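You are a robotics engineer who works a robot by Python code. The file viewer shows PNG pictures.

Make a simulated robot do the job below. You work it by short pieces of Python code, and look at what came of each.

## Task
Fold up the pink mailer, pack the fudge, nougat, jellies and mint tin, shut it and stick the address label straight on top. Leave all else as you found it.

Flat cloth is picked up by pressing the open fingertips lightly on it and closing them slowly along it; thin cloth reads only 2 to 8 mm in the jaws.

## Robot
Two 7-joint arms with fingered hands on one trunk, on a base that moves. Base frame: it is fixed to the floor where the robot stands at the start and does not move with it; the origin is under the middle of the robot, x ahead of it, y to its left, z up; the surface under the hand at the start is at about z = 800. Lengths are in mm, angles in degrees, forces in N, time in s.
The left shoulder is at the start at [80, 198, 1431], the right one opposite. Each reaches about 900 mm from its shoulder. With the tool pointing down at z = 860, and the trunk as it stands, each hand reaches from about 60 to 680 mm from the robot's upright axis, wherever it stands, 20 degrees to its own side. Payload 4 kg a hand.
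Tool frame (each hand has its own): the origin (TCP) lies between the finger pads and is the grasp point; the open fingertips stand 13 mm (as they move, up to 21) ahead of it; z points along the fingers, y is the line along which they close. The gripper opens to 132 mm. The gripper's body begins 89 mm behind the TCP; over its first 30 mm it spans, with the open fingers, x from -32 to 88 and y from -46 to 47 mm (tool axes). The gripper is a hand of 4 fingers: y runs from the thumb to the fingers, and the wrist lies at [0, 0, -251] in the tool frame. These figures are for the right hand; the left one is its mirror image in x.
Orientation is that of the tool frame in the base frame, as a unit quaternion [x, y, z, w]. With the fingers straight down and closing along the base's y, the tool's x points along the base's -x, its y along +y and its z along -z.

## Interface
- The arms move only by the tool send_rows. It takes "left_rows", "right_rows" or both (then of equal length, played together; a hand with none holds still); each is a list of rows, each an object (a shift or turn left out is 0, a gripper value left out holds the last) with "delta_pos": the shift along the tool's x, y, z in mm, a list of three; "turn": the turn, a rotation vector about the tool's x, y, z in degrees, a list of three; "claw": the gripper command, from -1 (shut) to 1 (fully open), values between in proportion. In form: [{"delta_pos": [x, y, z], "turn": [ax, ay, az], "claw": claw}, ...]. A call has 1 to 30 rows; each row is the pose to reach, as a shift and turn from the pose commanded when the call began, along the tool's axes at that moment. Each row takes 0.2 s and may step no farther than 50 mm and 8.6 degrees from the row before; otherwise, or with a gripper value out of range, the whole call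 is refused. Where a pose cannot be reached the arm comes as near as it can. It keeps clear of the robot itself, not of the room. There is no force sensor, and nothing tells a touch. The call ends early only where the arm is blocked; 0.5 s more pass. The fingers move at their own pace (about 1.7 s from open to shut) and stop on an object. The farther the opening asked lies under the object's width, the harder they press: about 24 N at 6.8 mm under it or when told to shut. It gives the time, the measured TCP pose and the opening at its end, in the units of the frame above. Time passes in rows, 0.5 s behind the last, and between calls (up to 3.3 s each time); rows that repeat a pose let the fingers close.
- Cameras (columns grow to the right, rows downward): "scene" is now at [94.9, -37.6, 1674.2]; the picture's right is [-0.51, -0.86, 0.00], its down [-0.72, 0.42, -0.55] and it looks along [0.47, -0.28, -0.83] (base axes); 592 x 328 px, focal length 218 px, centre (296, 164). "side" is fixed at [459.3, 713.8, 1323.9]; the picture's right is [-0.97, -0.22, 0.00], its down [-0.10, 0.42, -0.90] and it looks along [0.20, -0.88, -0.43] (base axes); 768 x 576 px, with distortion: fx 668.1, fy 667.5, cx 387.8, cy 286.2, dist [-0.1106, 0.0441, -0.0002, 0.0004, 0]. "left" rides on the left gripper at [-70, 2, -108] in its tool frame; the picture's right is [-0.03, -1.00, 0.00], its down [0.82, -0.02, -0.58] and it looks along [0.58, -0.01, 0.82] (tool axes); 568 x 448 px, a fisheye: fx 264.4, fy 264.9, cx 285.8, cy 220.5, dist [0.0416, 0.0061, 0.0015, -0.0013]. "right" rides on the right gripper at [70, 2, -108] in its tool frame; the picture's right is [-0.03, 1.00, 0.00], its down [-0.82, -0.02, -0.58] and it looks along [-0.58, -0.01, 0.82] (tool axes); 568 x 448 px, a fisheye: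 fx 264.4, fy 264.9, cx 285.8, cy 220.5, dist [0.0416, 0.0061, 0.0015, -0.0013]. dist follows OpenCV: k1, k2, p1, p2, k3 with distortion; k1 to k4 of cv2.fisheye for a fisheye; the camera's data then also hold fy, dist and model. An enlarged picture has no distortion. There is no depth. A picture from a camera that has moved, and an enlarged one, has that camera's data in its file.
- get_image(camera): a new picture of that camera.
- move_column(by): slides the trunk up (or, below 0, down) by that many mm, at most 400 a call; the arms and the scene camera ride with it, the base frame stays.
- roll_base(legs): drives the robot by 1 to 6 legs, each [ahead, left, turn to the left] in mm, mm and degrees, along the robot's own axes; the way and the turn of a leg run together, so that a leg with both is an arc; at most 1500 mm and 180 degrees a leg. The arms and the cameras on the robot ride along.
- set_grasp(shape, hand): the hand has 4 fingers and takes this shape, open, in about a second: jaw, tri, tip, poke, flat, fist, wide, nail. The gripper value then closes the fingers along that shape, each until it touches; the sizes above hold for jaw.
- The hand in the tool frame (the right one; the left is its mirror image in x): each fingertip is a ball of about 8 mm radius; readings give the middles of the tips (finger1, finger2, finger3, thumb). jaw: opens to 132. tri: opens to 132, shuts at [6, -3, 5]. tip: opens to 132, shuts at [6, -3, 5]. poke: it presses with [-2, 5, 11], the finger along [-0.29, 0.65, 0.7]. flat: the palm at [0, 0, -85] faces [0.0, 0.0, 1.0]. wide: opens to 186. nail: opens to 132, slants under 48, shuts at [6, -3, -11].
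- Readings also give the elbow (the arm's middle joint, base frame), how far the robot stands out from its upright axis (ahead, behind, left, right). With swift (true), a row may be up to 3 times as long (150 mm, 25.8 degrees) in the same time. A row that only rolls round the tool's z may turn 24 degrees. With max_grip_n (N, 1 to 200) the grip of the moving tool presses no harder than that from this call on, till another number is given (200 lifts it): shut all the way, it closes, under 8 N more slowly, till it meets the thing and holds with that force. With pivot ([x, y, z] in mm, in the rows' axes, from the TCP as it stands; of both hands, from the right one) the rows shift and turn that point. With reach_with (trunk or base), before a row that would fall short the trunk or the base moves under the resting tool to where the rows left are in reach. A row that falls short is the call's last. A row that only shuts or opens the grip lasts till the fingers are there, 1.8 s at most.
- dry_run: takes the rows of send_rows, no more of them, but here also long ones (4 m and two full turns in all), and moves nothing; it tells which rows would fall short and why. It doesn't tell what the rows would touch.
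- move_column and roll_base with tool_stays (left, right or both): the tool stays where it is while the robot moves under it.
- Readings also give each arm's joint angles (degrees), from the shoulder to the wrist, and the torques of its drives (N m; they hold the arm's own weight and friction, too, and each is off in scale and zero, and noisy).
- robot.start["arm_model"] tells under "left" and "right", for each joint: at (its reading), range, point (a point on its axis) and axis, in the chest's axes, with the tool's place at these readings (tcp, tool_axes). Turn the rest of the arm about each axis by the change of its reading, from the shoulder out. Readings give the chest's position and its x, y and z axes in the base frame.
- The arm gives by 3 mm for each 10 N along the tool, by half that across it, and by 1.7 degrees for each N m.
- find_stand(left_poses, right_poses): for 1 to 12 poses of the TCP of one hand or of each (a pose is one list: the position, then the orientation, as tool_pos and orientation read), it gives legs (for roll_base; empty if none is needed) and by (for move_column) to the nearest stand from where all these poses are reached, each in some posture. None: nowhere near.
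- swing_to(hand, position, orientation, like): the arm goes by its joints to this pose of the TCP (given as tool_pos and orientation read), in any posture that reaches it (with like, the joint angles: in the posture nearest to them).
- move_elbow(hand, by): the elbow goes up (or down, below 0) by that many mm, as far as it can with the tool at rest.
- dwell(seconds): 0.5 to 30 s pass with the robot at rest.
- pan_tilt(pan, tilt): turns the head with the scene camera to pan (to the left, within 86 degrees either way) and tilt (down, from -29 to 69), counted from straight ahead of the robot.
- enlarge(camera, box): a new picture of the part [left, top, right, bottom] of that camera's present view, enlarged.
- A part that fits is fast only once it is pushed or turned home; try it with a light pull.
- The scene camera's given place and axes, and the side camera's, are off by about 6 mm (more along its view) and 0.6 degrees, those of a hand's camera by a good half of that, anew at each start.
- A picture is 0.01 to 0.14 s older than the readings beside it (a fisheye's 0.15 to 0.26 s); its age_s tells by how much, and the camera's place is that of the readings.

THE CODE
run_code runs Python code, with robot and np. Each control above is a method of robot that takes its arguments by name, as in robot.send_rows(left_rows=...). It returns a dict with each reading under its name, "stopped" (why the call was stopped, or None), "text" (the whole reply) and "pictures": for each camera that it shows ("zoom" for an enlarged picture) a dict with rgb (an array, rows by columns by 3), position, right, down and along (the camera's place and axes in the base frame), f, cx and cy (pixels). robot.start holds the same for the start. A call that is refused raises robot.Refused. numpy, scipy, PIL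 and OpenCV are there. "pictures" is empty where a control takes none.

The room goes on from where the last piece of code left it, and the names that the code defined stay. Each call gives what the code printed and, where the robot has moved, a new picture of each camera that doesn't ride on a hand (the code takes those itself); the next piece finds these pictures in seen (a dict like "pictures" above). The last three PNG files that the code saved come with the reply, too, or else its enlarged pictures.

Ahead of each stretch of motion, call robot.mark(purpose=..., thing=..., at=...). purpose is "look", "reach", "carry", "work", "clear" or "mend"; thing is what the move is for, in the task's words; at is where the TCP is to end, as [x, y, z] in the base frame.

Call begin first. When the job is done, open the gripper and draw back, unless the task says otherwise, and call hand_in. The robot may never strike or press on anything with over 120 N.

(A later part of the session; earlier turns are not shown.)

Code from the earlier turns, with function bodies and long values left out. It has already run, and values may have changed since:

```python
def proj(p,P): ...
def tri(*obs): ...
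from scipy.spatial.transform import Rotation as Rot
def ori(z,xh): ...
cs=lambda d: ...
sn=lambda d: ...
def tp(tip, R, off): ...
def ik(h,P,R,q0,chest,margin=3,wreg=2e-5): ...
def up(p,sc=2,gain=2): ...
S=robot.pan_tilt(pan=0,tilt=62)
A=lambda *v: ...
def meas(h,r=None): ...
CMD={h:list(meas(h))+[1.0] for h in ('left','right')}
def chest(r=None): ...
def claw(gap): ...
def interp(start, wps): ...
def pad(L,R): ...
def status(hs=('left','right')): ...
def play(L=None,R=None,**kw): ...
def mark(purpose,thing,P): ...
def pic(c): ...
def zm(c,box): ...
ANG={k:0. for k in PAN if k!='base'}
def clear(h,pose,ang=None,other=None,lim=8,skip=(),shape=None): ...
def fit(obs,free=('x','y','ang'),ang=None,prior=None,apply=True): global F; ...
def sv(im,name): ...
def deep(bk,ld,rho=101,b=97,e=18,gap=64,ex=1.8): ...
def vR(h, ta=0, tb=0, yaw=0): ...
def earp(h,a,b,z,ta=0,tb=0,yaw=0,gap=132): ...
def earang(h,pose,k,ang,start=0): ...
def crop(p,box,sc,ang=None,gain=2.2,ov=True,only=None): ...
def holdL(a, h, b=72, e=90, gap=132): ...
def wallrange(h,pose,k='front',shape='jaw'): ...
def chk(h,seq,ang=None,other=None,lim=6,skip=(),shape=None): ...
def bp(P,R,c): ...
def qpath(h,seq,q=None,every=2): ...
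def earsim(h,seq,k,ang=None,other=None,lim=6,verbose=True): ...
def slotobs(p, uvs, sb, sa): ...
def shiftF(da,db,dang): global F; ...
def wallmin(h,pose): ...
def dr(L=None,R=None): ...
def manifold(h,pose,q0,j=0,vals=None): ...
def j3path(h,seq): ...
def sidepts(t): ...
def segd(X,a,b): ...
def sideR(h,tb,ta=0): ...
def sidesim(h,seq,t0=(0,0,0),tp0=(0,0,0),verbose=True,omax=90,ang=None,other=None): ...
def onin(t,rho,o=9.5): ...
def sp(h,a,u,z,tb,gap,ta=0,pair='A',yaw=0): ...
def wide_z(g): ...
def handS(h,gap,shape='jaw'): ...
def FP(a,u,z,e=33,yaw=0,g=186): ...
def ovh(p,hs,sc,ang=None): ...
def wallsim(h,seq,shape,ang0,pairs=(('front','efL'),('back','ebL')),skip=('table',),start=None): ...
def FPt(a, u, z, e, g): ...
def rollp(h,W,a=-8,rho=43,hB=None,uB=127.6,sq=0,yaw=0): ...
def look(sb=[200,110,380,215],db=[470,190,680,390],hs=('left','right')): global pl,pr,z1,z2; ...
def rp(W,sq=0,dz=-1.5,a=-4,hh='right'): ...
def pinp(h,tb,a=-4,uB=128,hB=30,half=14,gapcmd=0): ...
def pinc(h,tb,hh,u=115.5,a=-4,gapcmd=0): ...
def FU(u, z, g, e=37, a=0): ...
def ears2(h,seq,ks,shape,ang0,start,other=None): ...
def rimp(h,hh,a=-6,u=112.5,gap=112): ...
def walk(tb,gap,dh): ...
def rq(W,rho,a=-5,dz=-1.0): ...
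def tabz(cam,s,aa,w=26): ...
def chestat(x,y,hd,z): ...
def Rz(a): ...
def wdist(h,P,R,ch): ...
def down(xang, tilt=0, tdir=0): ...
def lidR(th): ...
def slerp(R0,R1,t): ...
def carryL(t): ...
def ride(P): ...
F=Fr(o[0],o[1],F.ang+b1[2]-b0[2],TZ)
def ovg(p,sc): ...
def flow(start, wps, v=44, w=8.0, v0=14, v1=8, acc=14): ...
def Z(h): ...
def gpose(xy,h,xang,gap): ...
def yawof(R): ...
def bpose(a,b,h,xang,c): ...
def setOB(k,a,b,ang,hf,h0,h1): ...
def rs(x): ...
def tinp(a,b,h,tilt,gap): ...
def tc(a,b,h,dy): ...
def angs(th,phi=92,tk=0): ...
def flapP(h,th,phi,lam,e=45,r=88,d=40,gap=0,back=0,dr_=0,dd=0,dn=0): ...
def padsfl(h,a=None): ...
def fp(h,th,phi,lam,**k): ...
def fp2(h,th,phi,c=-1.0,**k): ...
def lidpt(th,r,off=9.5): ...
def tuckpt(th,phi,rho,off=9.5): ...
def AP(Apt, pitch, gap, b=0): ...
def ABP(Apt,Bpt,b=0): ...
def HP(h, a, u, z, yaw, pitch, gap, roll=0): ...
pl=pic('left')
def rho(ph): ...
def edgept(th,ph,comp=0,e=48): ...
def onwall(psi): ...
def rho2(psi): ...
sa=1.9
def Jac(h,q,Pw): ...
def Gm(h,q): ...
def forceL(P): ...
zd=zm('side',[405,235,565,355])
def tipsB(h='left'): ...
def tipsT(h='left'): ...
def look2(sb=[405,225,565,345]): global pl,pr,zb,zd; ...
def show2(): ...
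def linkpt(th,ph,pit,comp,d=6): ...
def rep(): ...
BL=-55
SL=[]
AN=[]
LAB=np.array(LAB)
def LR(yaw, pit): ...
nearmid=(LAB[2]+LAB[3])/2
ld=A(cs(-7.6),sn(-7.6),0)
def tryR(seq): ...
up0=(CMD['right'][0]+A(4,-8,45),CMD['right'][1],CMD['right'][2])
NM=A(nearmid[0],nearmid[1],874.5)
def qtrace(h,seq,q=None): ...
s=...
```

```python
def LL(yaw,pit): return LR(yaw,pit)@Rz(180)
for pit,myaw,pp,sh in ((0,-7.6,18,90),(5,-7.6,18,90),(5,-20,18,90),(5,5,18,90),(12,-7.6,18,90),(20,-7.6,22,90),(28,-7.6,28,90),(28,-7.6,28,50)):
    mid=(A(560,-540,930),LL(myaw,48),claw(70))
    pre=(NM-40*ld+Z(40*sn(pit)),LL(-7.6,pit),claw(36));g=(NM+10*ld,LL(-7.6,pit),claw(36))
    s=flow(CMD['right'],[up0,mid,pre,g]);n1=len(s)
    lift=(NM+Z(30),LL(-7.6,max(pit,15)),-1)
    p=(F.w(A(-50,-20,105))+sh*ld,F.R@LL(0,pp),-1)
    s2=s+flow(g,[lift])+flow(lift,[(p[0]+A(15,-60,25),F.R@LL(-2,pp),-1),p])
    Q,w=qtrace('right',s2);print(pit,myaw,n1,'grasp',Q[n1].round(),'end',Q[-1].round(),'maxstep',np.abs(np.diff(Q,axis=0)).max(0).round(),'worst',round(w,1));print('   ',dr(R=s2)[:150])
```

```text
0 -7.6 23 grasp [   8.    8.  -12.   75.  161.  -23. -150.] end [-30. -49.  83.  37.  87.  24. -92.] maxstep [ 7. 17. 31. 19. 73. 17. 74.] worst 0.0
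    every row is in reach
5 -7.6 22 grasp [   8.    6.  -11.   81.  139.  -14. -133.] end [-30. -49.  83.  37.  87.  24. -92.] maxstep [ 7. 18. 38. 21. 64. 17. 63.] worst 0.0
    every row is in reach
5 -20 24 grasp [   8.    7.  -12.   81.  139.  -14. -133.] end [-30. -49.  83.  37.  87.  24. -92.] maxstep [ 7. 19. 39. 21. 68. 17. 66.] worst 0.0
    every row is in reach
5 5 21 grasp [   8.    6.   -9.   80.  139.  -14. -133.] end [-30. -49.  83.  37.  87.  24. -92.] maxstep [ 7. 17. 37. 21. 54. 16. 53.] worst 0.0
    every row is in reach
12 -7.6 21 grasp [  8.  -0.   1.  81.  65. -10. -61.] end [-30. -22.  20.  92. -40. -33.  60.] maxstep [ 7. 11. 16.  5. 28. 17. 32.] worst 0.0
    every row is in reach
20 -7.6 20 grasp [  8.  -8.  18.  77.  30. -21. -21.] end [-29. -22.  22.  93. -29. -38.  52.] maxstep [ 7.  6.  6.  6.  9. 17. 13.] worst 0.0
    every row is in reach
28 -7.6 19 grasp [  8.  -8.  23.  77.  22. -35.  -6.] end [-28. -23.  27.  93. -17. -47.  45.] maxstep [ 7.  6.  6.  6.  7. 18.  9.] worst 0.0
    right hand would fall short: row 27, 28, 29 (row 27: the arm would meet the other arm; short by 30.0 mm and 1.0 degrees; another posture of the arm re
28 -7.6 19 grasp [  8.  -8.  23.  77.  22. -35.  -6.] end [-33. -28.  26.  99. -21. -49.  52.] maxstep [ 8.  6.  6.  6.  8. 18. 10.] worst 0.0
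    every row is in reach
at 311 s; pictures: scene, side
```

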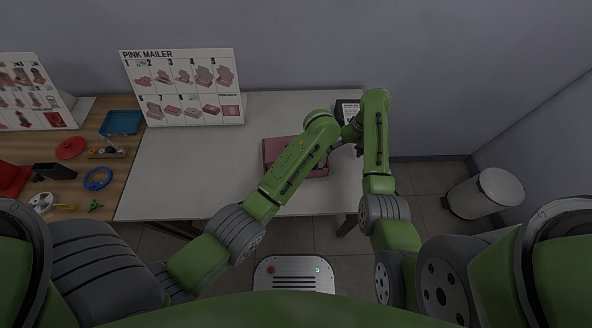

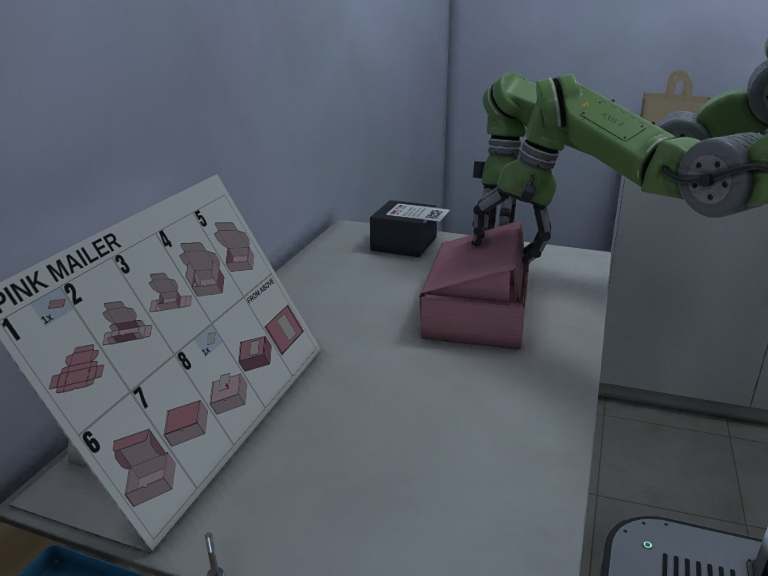

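```python
def BP(Bpt,pitch,gap,b): # far pair at Bpt
    R=Rot.from_euler('y',-pitch,degrees=True).as_matrix()@ori([0,0,-1],[0,-1,0])
    return tp(Bpt+A(0,b,0),R,[0,-(gap/2+8),5])+(claw(gap),)
print('far cmd',F.l(CMD['left'][0]+CMD['left'][1]@A(0,-43,5)).round(1),[lidpt(t,72).round(1) for t in (68,70)])
SL=[];AN=[]
for th,r,pit,g,b in [(71.8,72.5,14.5,70,-55),(74,75,12,82,-55),(77,78,10.5,96,-55),(80.5,81,9.5,108,-55),(84,83,9,108,-55),(87.5,84,9,108,-55),(90.5,85,9,108,-55),(93,85,9,108,-55),(94.8,85,9,108,-55)]:
    p=BP(lidpt(th,r),pit,g,b);SL.append(p);AN.append(angs(min(th-2,91),89,176-min(th-2,91)))
    print(F.l(p[0]+p[1]@A(0,g/2+8,5)).round(1),lidpt(th,r).round(1),clear('left',p,AN[-1],lim=5,skip=('lid',)))
c=tuple(CMD['right']);r1=(c[0]+F.R@A(3.5,0,9),c[1],c[2]);r2=(c[0]+F.R@A(4,-1,20),c[1],c[2])
PP=17
pre=(NM-38*ld+Z(12),LL(-7.6,PP),claw(40))
SR=[c,c,c,r1,r2]+flow(r2,[(c[0]+F.R@A(8,-32,55),c[1],claw(104)),(A(560,-565,935),LL(-10,50),claw(70)),pre],v0=12)
print(len(SL),len(SR));Lp,Rp=pad(SL,SR)
for i in range(3,len(Rp)):
    cc=clear('right',Rp[i],AN[min(i,len(AN)-1)],other=Lp[i],lim=10)
    if cc: print(i,F.l(Rp[i][0]).round(),cc)
Q,w=qtrace('right',SR);print(Q[-1].round(),np.abs(np.diff(Q,axis=0)).max(0).round(),w);print(dr(SL,SR))
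```

```text
far cmd [ 14.9 -55.  109.1] [array([ 20.1,   0. , 108. ]), array([ 18.9,   0. , 105.7])]
[-65.8 -55.   82.3] [ 17.4   0.  103.8] {'front': (5.0, '+tip'), 'tuck': (-4.0, '+tip')}
[-82.  -55.   81.6] [ 13.8   0.  102. ] {'front': (3.0, '+tip')}
[-100.7  -55.    78.6] [ 9.5  0.  99. ] {}
[-117.3  -55.    74.4] [ 5.   0.  94.9] {}
[-120.7  -55.    70.9] [ 1.8  0.  90.3] {}
[-122.7  -55.    65.9] [-0.2  0.  85.3] {}
[-124.2  -55.    61.5] [-1.8  0.  80.9] {}
[-124.5  -55.    57.8] [-2.1  0.  77.2] {}
[-124.7  -55.    55.1] [-2.2  0.  74.5] {}
9 25
3 [  -8. -179.   69.] {'lid': (3.3, '+d'), 'efR': (0.5, '+tip'), 'ebR': (2.0, '+tip'), 'outR': (-7.9, '+tip'), 'rimR': (-8.0, '+tip'), 'inR': (-6.4, '+tip'), 'flR': (-1.3, '+tip')}
4 [  -8. -180.   80.] {'lid': (1.2, '+tip'), 'outR': (3.0, '+tip'), 'rimR': (1.5, '+tip'), 'inR': (3.3, '+tip'), 'flR': (0.0, '+tip')}
[  9. -17.  17.  86.  37. -19. -29.] [ 2.  3.  6.  3.  6. 17. 11.] 0.00027747519073478214
every row is in reach
at 311 s; pictures: scene, side
```

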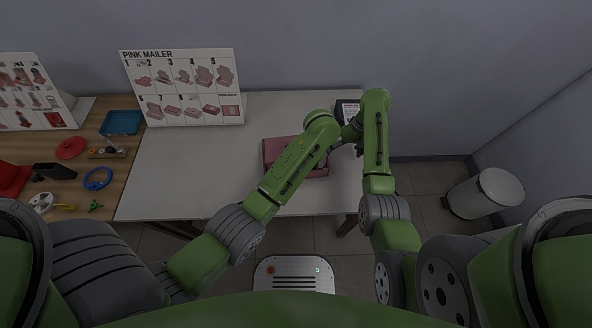

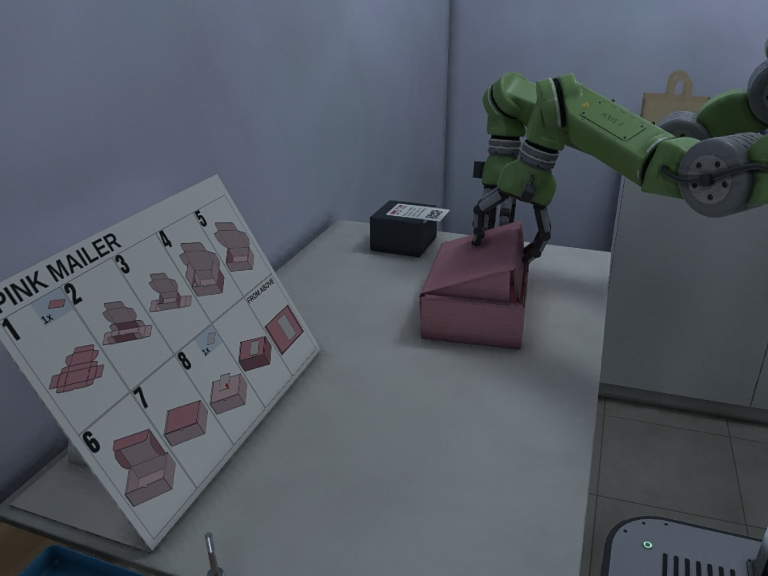

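```python
SL=[]
for th,r,pit,g,b in [(71.8,74.5,12.7,70,-55),(74,76,9.7,82,-55),(77,78,8,96,-55),(80.5,81,8,108,-55),(84,83,8,108,-55),(87.5,84,8,108,-55),(90.5,85,8,108,-55),(93,85,8,108,-55),(94.8,85,8,108,-55),(94.8,85,8,108,-55)]:
    SL.append(BP(lidpt(th,r),pit,g,b))
SL+=[BP(A(-2,0,z),8,108,-55) for z in (80,89,99,107,110)]
mark('work','mailer (press the lid shut)',SL[9][0])
ok=play(SL,SR);status();ANG.update(angs(90,89,86));look2([405,225,585,365])
pr=pic('right');sv(up(pr,2,1.5),'b.png')
```

```text
NOTE ["left joints allow a turn about the tool's z of: [80.0, -270.0]", "right joints allow a turn about the tool's z of: [230.0, -140.0]"]
left tcp [-64.  -54.3 106.8] err [0.1 0.7 0.5] rot err [ 0.2 -0.   0. ] gap 107.4 q [-38.3, -11.6, 70.5, 45.2, 36.3, -122.3, -93.0]
    tips [[-124.6, -36.0, 93.5], [-123.8, -72.0, 92.5], [-2.1, -72.1, 110.4], [-1.4, -36.0, 110.3]] 
    tool [[-18.3, 61.9, 4.8], [17.7, 61.2, 5.7], [17.9, -61.8, 5.0], [-18.2, -62.5, 5.4]] tq [0.53, 10.78, 18.13, 5.54, 0.08, -0.18, -0.04]
right tcp [  61.2 -250.4   84.5] err [-1.5  1.1 -2.5] rot err [ 0.3  0.2 -0. ] gap 39.5 q [9.3, -18.4, 19.7, 86.4, 36.7, -20.4, -27.7]
    tips [[77.2, -233.7, 109.9], [72.0, -269.9, 110.1], [54.5, -267.3, 56.2], [59.8, -232.2, 56.0]] 
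    tool [[18.8, 28.2, 5.6], [-17.7, 28.5, 5.1], [-17.7, -28.2, 4.2], [17.8, -28.4, 4.9]] tq [0.24, 7.13, 6.93, 5.15, 0.32, 0.65, 0.07]
clock 316.9 chest [30.1, -229.2, 1336.1]
at 317 s; pictures: scene, side, a.png, c.png, b.png
```

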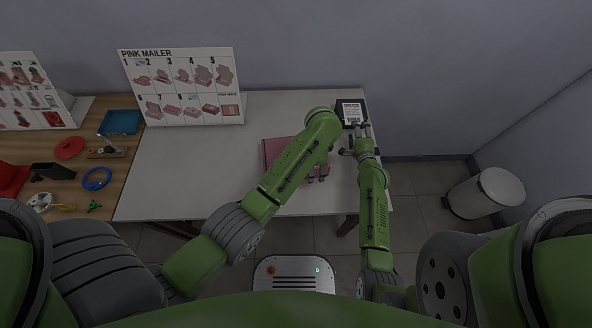

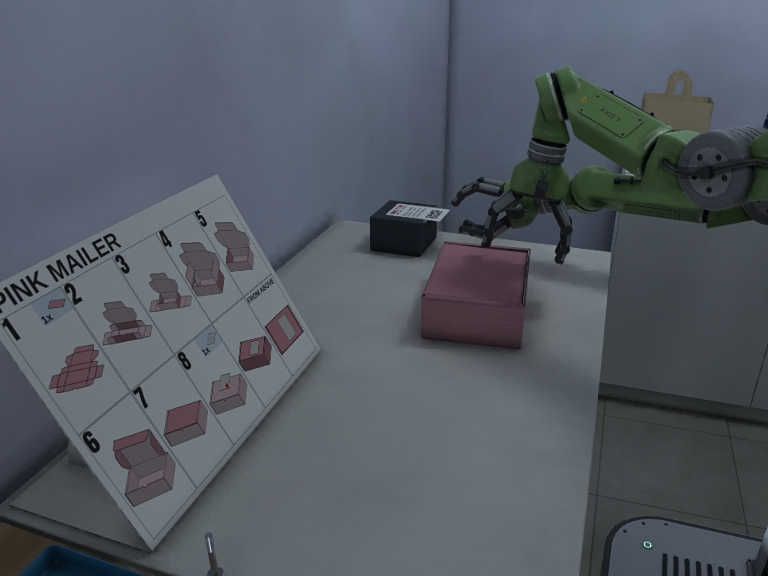

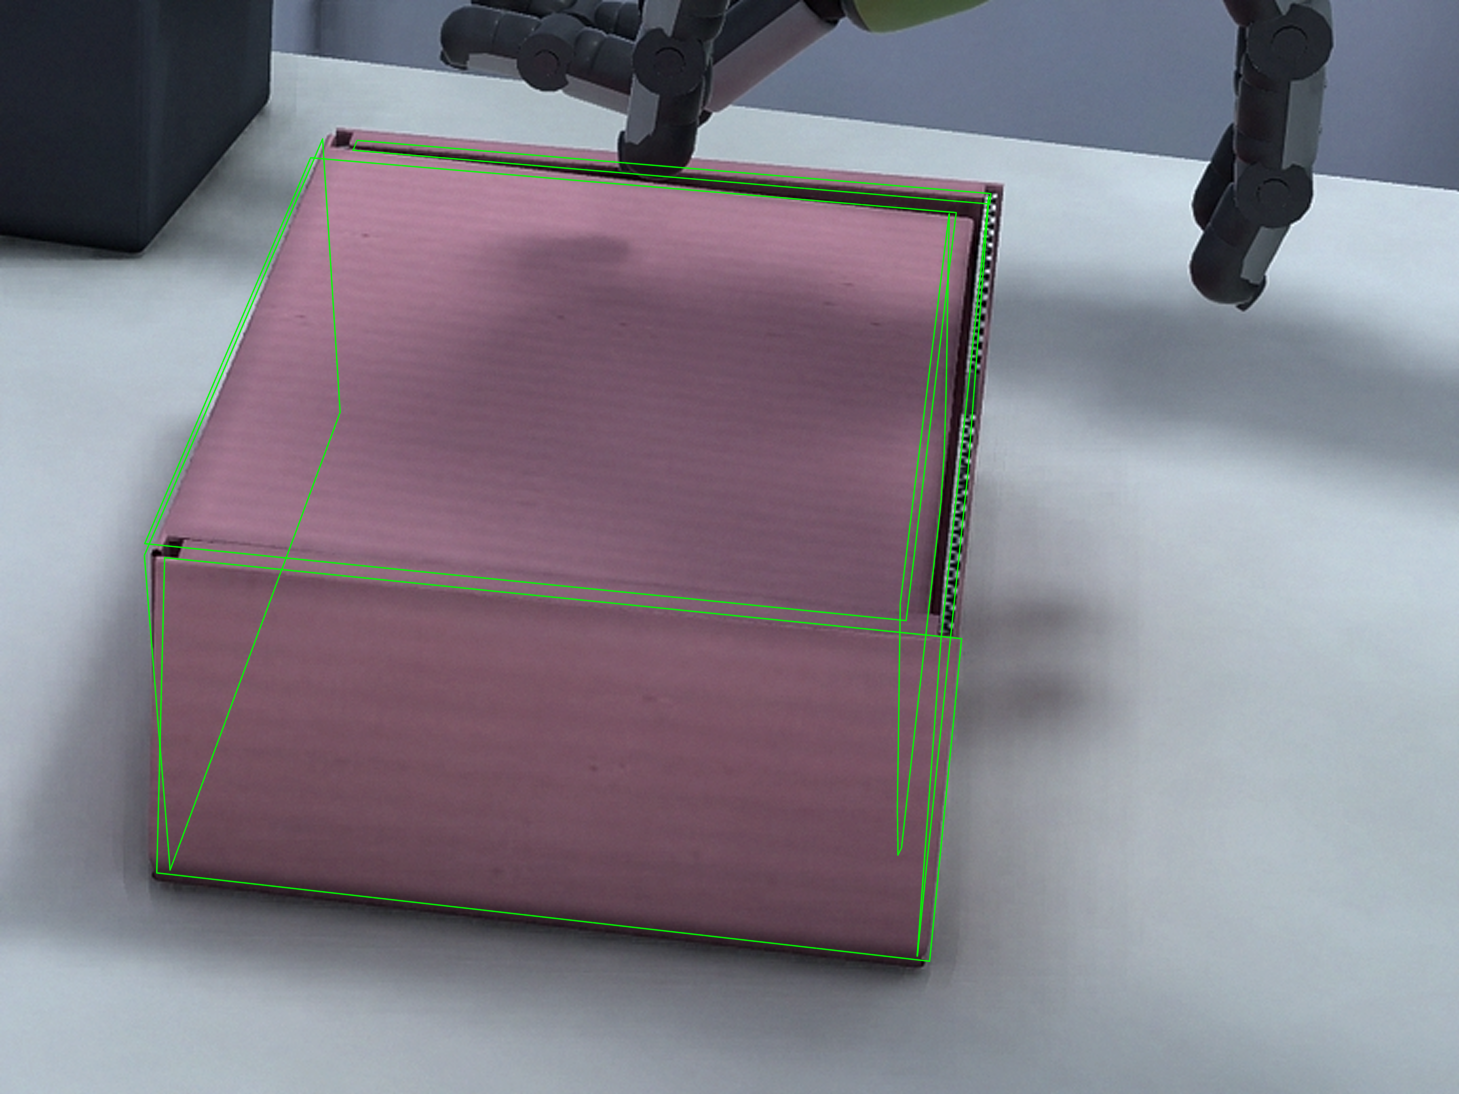

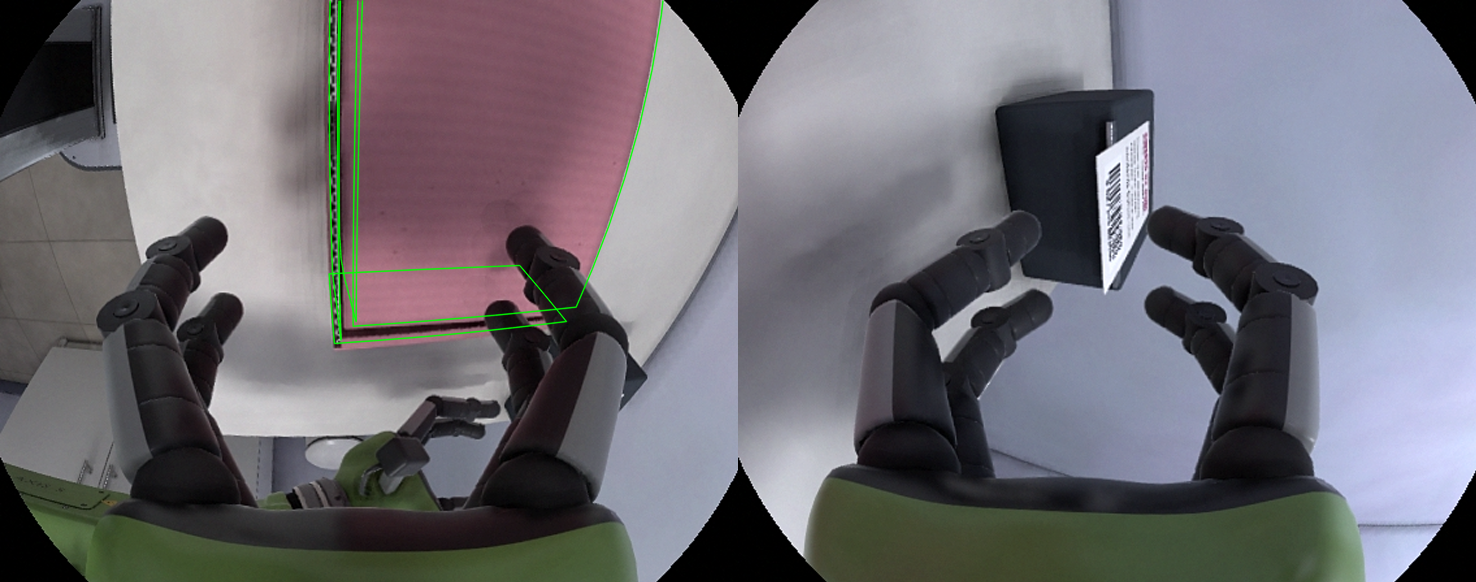

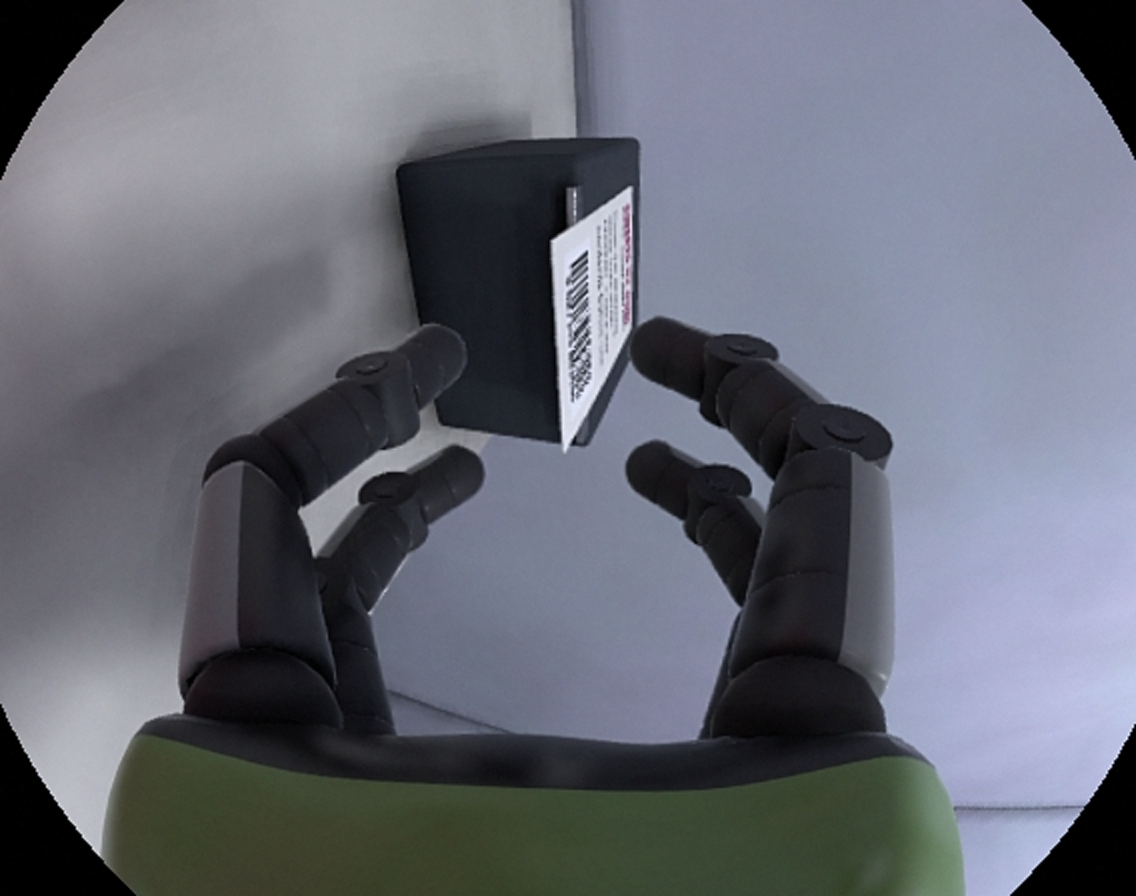

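```python
obs=[(zd,A(157,559)/sa,'outL',(77.5,189.5),3),(zd,A(961,639)/sa,'outL',(-77.5,189.5),3),(zd,A(153,878)/sa,'outL',(77.5,118),3),(zd,A(925,966)/sa,'outL',(-77.5,118),3),
(zd,A(336,129)/sa,'outR',(77.5,-189.5),3),(zd,A(1003,186)/sa,'outR',(-77.5,-189.5),1.5),(zd,A(948,633)/sa,'front',(-147,115),1.5),(zd,A(157,551)/sa,'back',(147.5,115),1.5),(zd,A(330,136)/sa,'back',(147.5,-115),1.5),
(zd,A(970,218)/sa,'lid',(297.5,-106.5),3),(pl,A(334,350)/1.3,'outR',(-77.5,-189.5),3)]
fit(obs,free=('x','y','ang','back','front','lid'));rep()
zr=zm('right',[255,80,335,240]);zs=zm('side',[375,190,465,235]);zc=zm('scene',[330,95,375,135])
sv(np.hstack([up(zr,1.6,1.5),up(zc,1.6*zr['rgb'].shape[0]/zc['rgb'].shape[0],1.6)]),'a.png');print(zr['rgb'].shape,zc['rgb'].shape,zs['rgb'].shape)
sv(up(zs,1.8,1.5),'b.png')
zb_=zm('side',[195,295,320,425]);sv(up(zb_,1.5,1.8),'c.png')
```

```text
{'x': 538.6, 'y': -302.7, 'ang': -0.0, 'back': 87.8, 'front': 90.9, 'lid': 94.1} resid mm [0.7 0.7 0.4 0.5 1.1 0.1 0.2 0.3 0.2 0.  1.4]
theta 91.9 tip,hinge [[-73.1, 0.0, 3.0], [-70.7, 0.0, 67.4]] front in [[-73.9   0.   72. ]] lid hinge [[79.2  0.  72.4]]
(568, 568, 3) (328, 592, 3) (576, 768, 3)
at 317 s; pictures: b.png, c.png
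```

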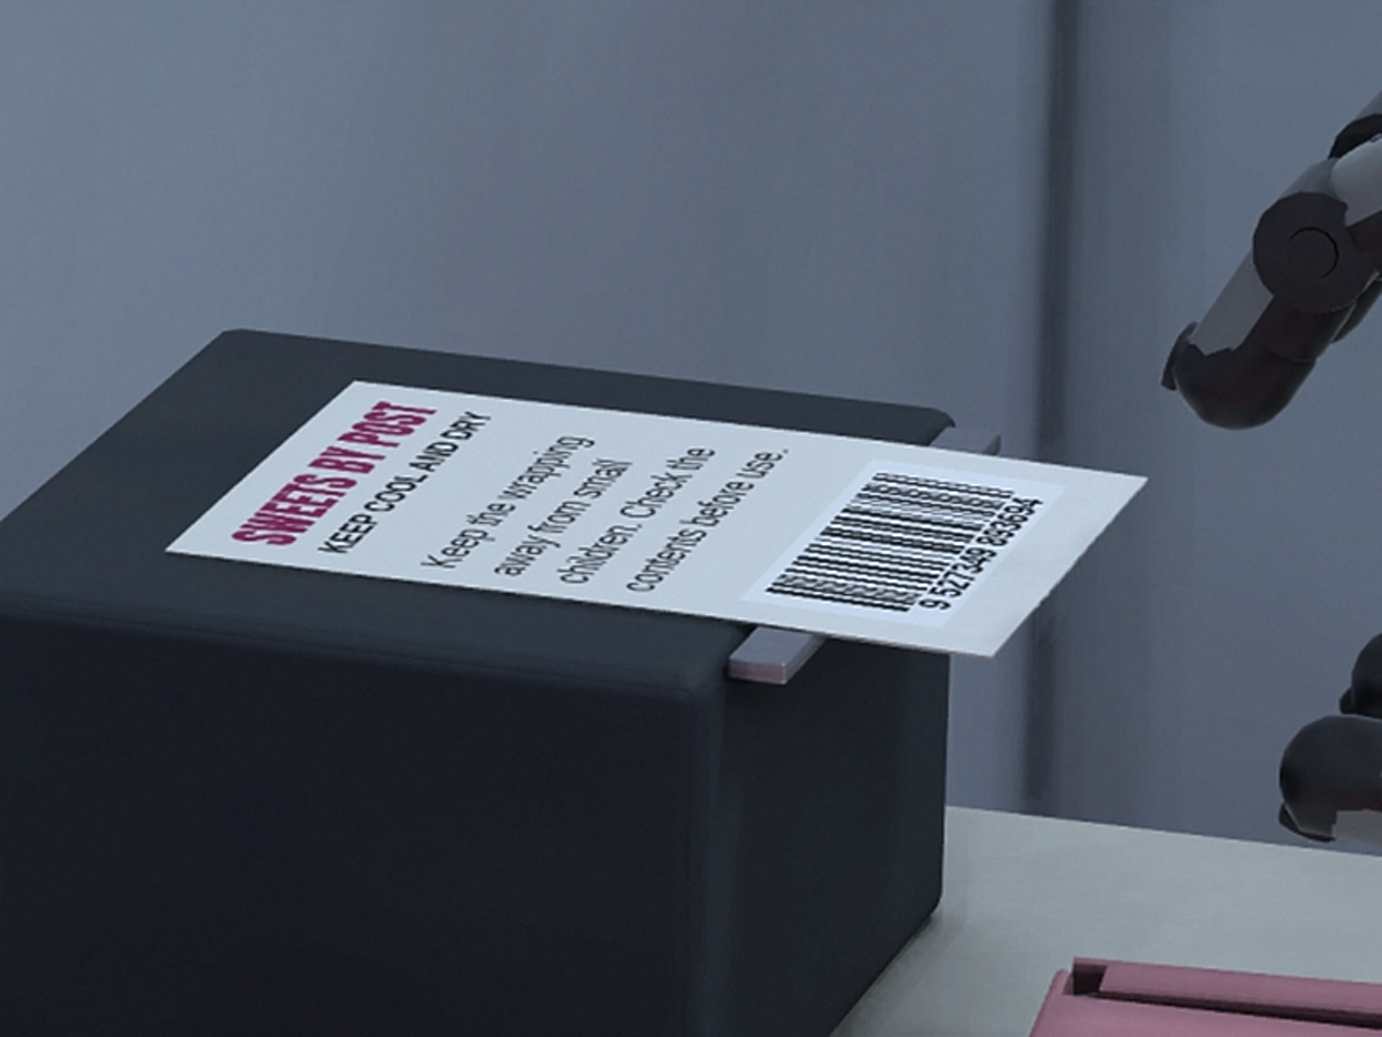

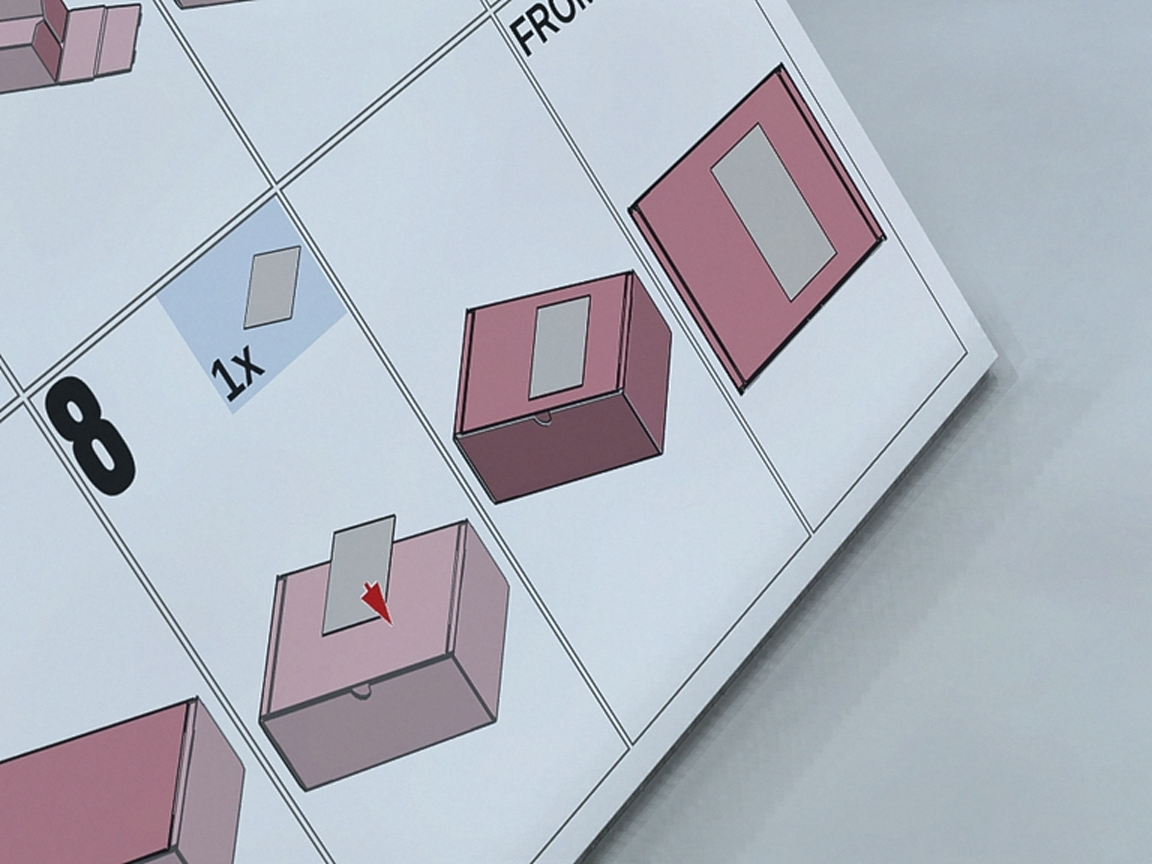

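```python
import cv2
Hm=cv2.getPerspectiveTransform(np.float32([[628,210],[782,64],[887,238],[741,395]]),np.float32([[78,119.5],[78,-119.5],[-78,-119.5],[-78,119.5]]))
print(cv2.perspectiveTransform(np.float32([[[711,168],[759,123],[837,253],[791,302]]]),Hm).round(1))
sv(up(zr,1.8,1.5),'a.png')
for k,uv in enumerate([(165,551),(355,381),(1149,479),(995,657)]):
    print(LAB[k].round(1),(proj(zs,LAB[k:k+1])*1.8).round(1),uv,(proj(zr,LAB[k:k+1])*1.8).round(1))
```

```text
[[[ 57.9  16.5]
  [ 57.2 -58.7]
  [-57.2 -58. ]
  [-57.4  17.9]]]
[ 755.8 -535.1  874.8] [[165.4 551.5]] (165, 551) [[630.4 119.9]]
[ 746.4 -610.8  874.5] [[354.7 383. ]] (355, 381) [[618.2 592. ]]
[ 632.9 -595.7  874.5] [[1150.2  476.9]] (1149, 479) [[417.6 963. ]]
[ 642.3 -519.7  874.4] [[993.7 657.8]] (995, 657) [[372.9 309. ]]
at 317 s; pictures: a.png
```

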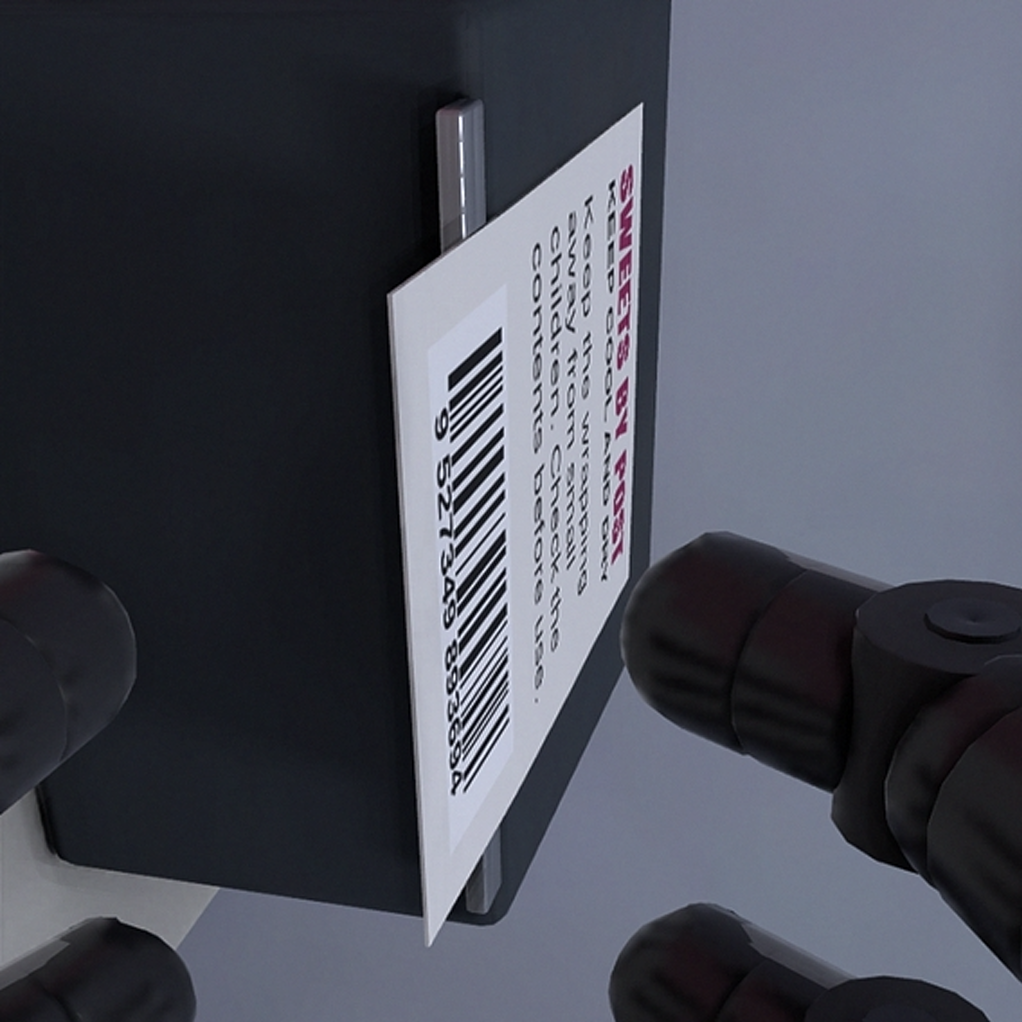

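```python
T=np.array([F.w(t) for t in tipsB('right')])
print((proj(zr,T)*1.8).round(),'f',zr['f'],'dist',np.linalg.norm(T-zr['position'],axis=1).round())
for k,uv,us in [(3,(392,294),(995,657)),(2,(430,946),(1149,479)),(0,(642,103),(165,551)),(1,(627,578),(355,381))]:
    X,e=tri((zr,A(*uv)/1.8),(zs,A(*us)/1.8));print(LAB[k].round(1),X.round(1),np.round(e,1))
im=up(zr,1.8,2.2)
for t in T:
    c=(proj(zr,t[None])[0]*1.8);cv2.circle(im,tuple(int(v) for v in c),int(8*1.8*zr['f']/((t-zr['position'])@zr['along'])),(0,255,0),1)
sv(im,'a.png')
```

```text
[[ 688.  644.]
 [ 671. 1001.]
 [  71. 1023.]
 [  -4.  680.]] f 861.6 dist [129. 148. 151. 134.]
[ 642.3 -519.7  874.4] [ 642.1 -518.   875.9] [0.7 0.7]
[ 632.9 -595.7  874.5] [ 632.6 -592.   876. ] [0.5 0.5]
[ 755.8 -535.1  874.8] [ 755.2 -532.5  876.2] [0.4 0.4]
[ 746.4 -610.8  874.5] [ 745.6 -607.3  876.1] [0.1 0.1]
at 317 s; pictures: a.png
```

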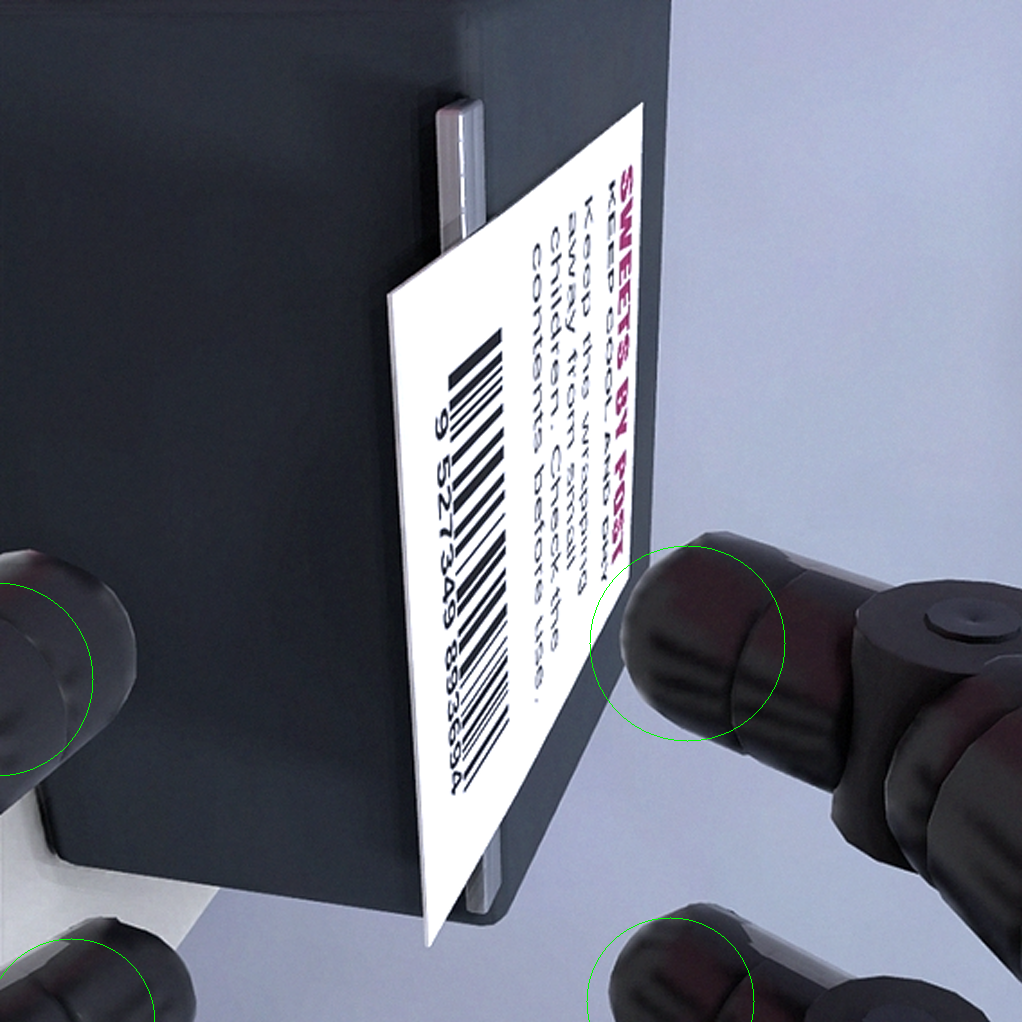

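```python
RG=LL(-7.6,PP);Bm=A(nearmid[0],nearmid[1],874.0)+11*ld;G=Bm-5*RG[:,2]
SR=flow(CMD['right'],[(G-14*RG[:,2]+Z(1.5),RG,claw(24)),(G+Z(1.5),RG,claw(16))],v=20,v0=10,v1=5,acc=8)
chk('right',SR,lim=4)
mark('reach','address label',G)
ok=play(R=SR);status();P,R=meas('right');print('off',(P-G).round(1))
pr=pic('right');zs=zm('side',[385,185,485,245]);sv(up(zs,1.6,1.6),'a.png');sv(up(zm('right',[230,130,340,300]),1.5,1.8),'b.png')
```

```text
NOTE ["right joints allow a turn about the tool's z of: [320.0, -140.0]"]
left tcp [-64.5 -52.4 107.1] err [0.5 0.8 0.8] rot err [ 0.2 -0.   0. ] gap 107.4 q [-38.3, -11.6, 70.6, 45.2, 36.3, -122.3, -93.1]
    tips [[-125.1, -34.0, 93.8], [-124.3, -70.0, 92.8], [-2.6, -70.4, 110.7], [-1.8, -34.3, 110.6]] 
    tool [[-18.3, 61.9, 4.8], [17.7, 61.2, 5.7], [17.9, -61.8, 5.0], [-18.2, -62.5, 5.4]] tq [-0.07, 10.69, 17.68, 5.55, 0.03, -0.08, 0.0]
right tcp [ 104.6 -255.7   77.1] err [-0.7  0.  -0.4] rot err [ 0.4  0.3 -0.1] gap 15.7 q [8.4, -9.3, 17.6, 77.7, 36.6, -18.1, -28.8]
    tips [[116.8, -238.7, 90.4], [111.5, -275.0, 89.7], [101.9, -273.1, 60.7], [107.5, -237.8, 61.6]] 
    tool [[18.6, 15.5, 5.4], [-18.1, 15.0, 5.2], [-17.7, -15.7, 4.5], [18.1, -14.8, 5.1]] tq [0.48, 10.76, 7.5, 5.33, 0.35, 0.7, 0.05]
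clock 318.3 chest [30.5, -229.2, 1336.1]
off [-0.7  0.   1.1]
at 318 s; pictures: scene, side, a.png, b.png
```

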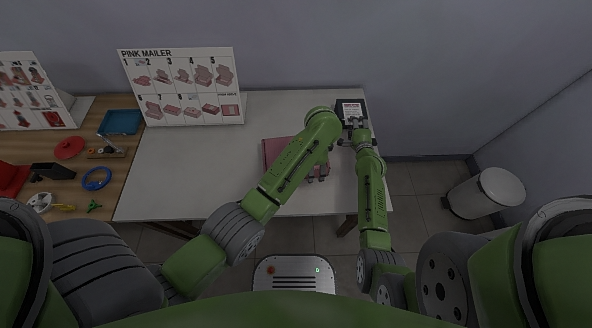

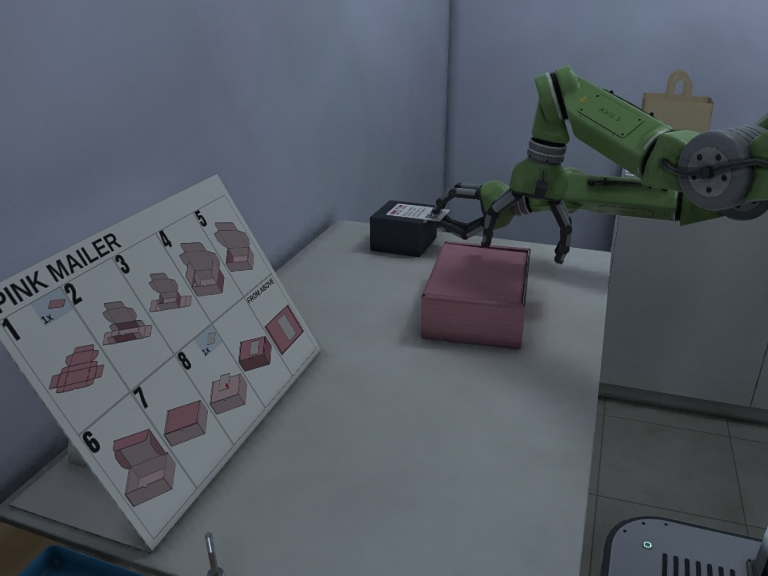

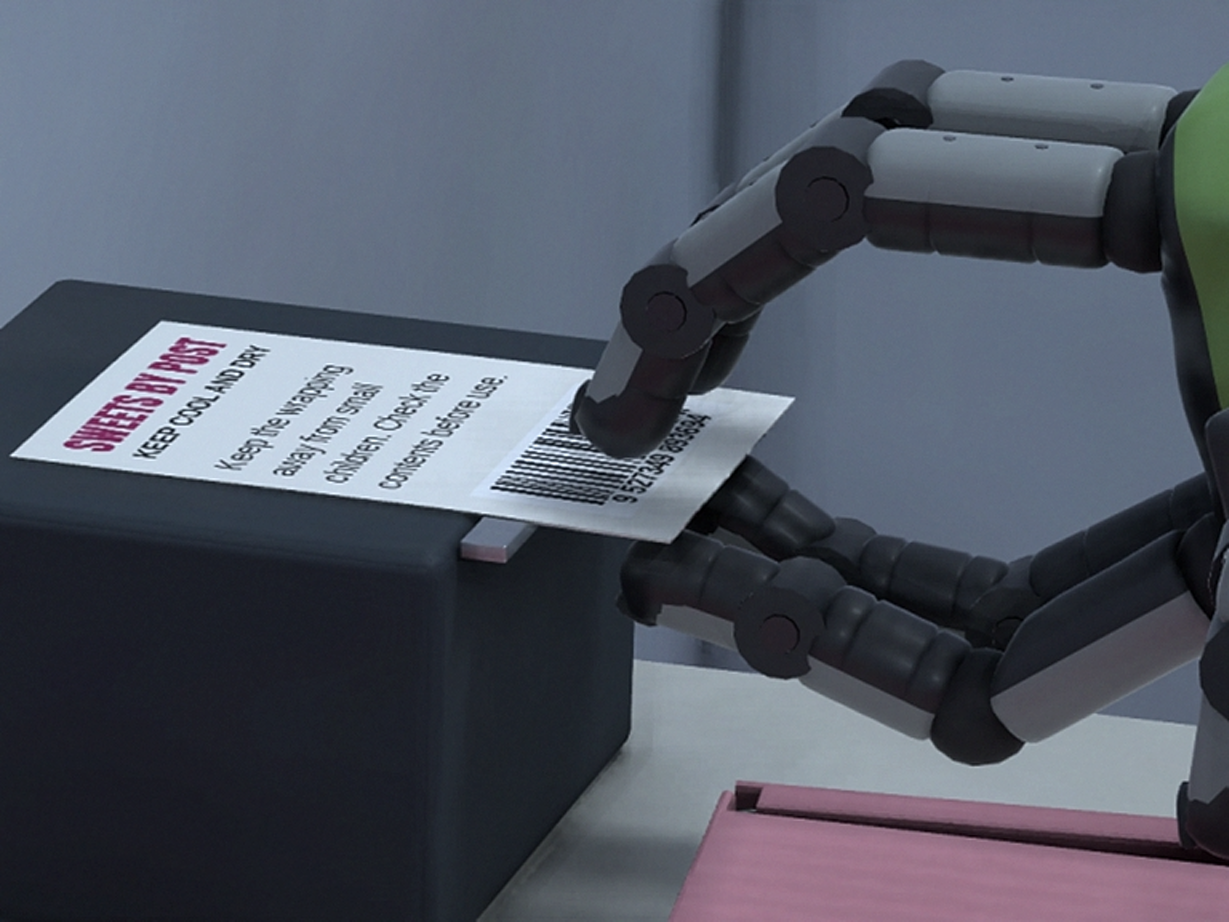

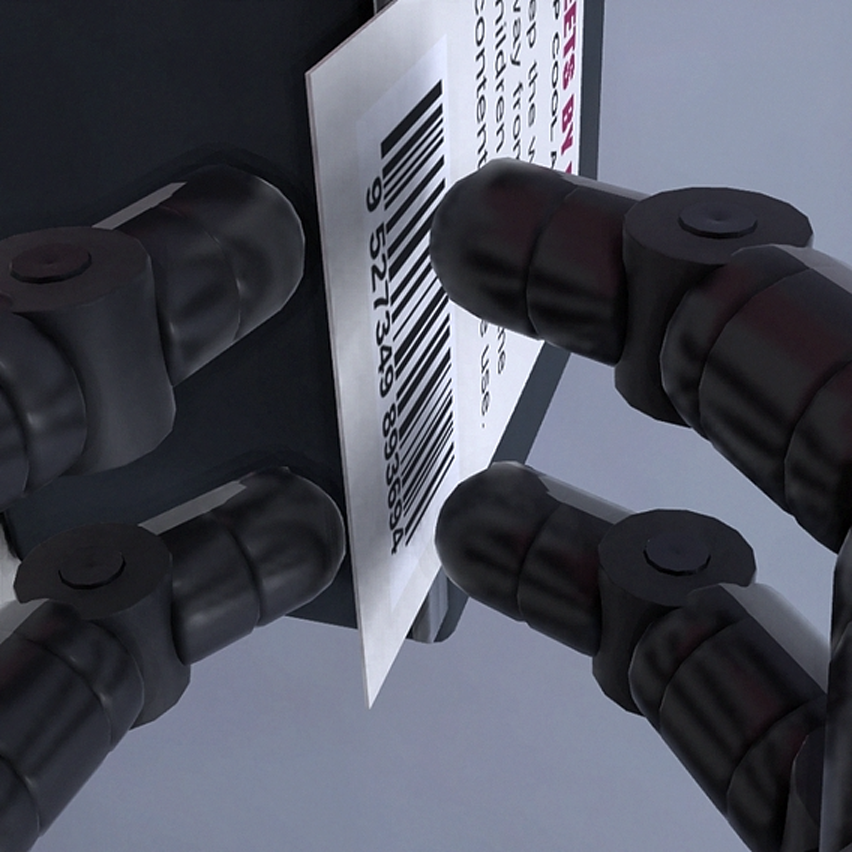

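```python
G2=G+2.3*ld+Z(0.6)
ok=play(R=[(G2,RG,claw(16)),(G2,RG,-1.0)],max_grip_n=14);status()
zs=zm('side',[385,185,485,245]);sv(up(zs,1.6,1.6),'a.png');sv(up(zm('right',[230,130,340,300]),1.5,1.8),'b.png')
```

```text
NOTE ["right joints allow a turn about the tool's z of: [320.0, -140.0]"]
left tcp [-64.9 -52.9 107.4] err [0.1 0.3 1.1] rot err [ 0.2 -0.   0. ] gap 107.4 q [-38.2, -11.5, 70.5, 45.2, 36.3, -122.3, -93.1]
    tips [[-125.5, -34.5, 94.1], [-124.7, -70.5, 93.1], [-3.0, -70.9, 111.0], [-2.2, -34.8, 110.9]] 
    tool [[-18.3, 61.9, 4.8], [17.7, 61.2, 5.7], [17.9, -61.8, 5.0], [-18.2, -62.5, 5.4]] tq [-0.03, 10.74, 17.55, 5.36, 0.02, -0.02, -0.02]
right tcp [ 107.  -255.9   77.4] err [-0.6  0.1  0.8] rot err [0.3 0.1 0.1] gap 0.0 q [8.3, -8.8, 17.4, 77.2, 36.7, -17.8, -29.0]
    tips [[116.2, -238.3, 82.5], [112.0, -274.8, 83.1], [108.0, -274.4, 70.6], [112.0, -238.4, 70.6]] 
    tool [[18.7, 6.8, 5.0], [-18.0, 7.7, 5.4], [-18.2, -5.4, 5.2], [18.0, -5.8, 4.6]] tq [0.19, 8.42, 6.15, 4.27, 0.31, 0.36, 0.0]
clock 319.6 chest [30.6, -229.2, 1336.1]
at 320 s; pictures: scene, side, a.png, b.png
```

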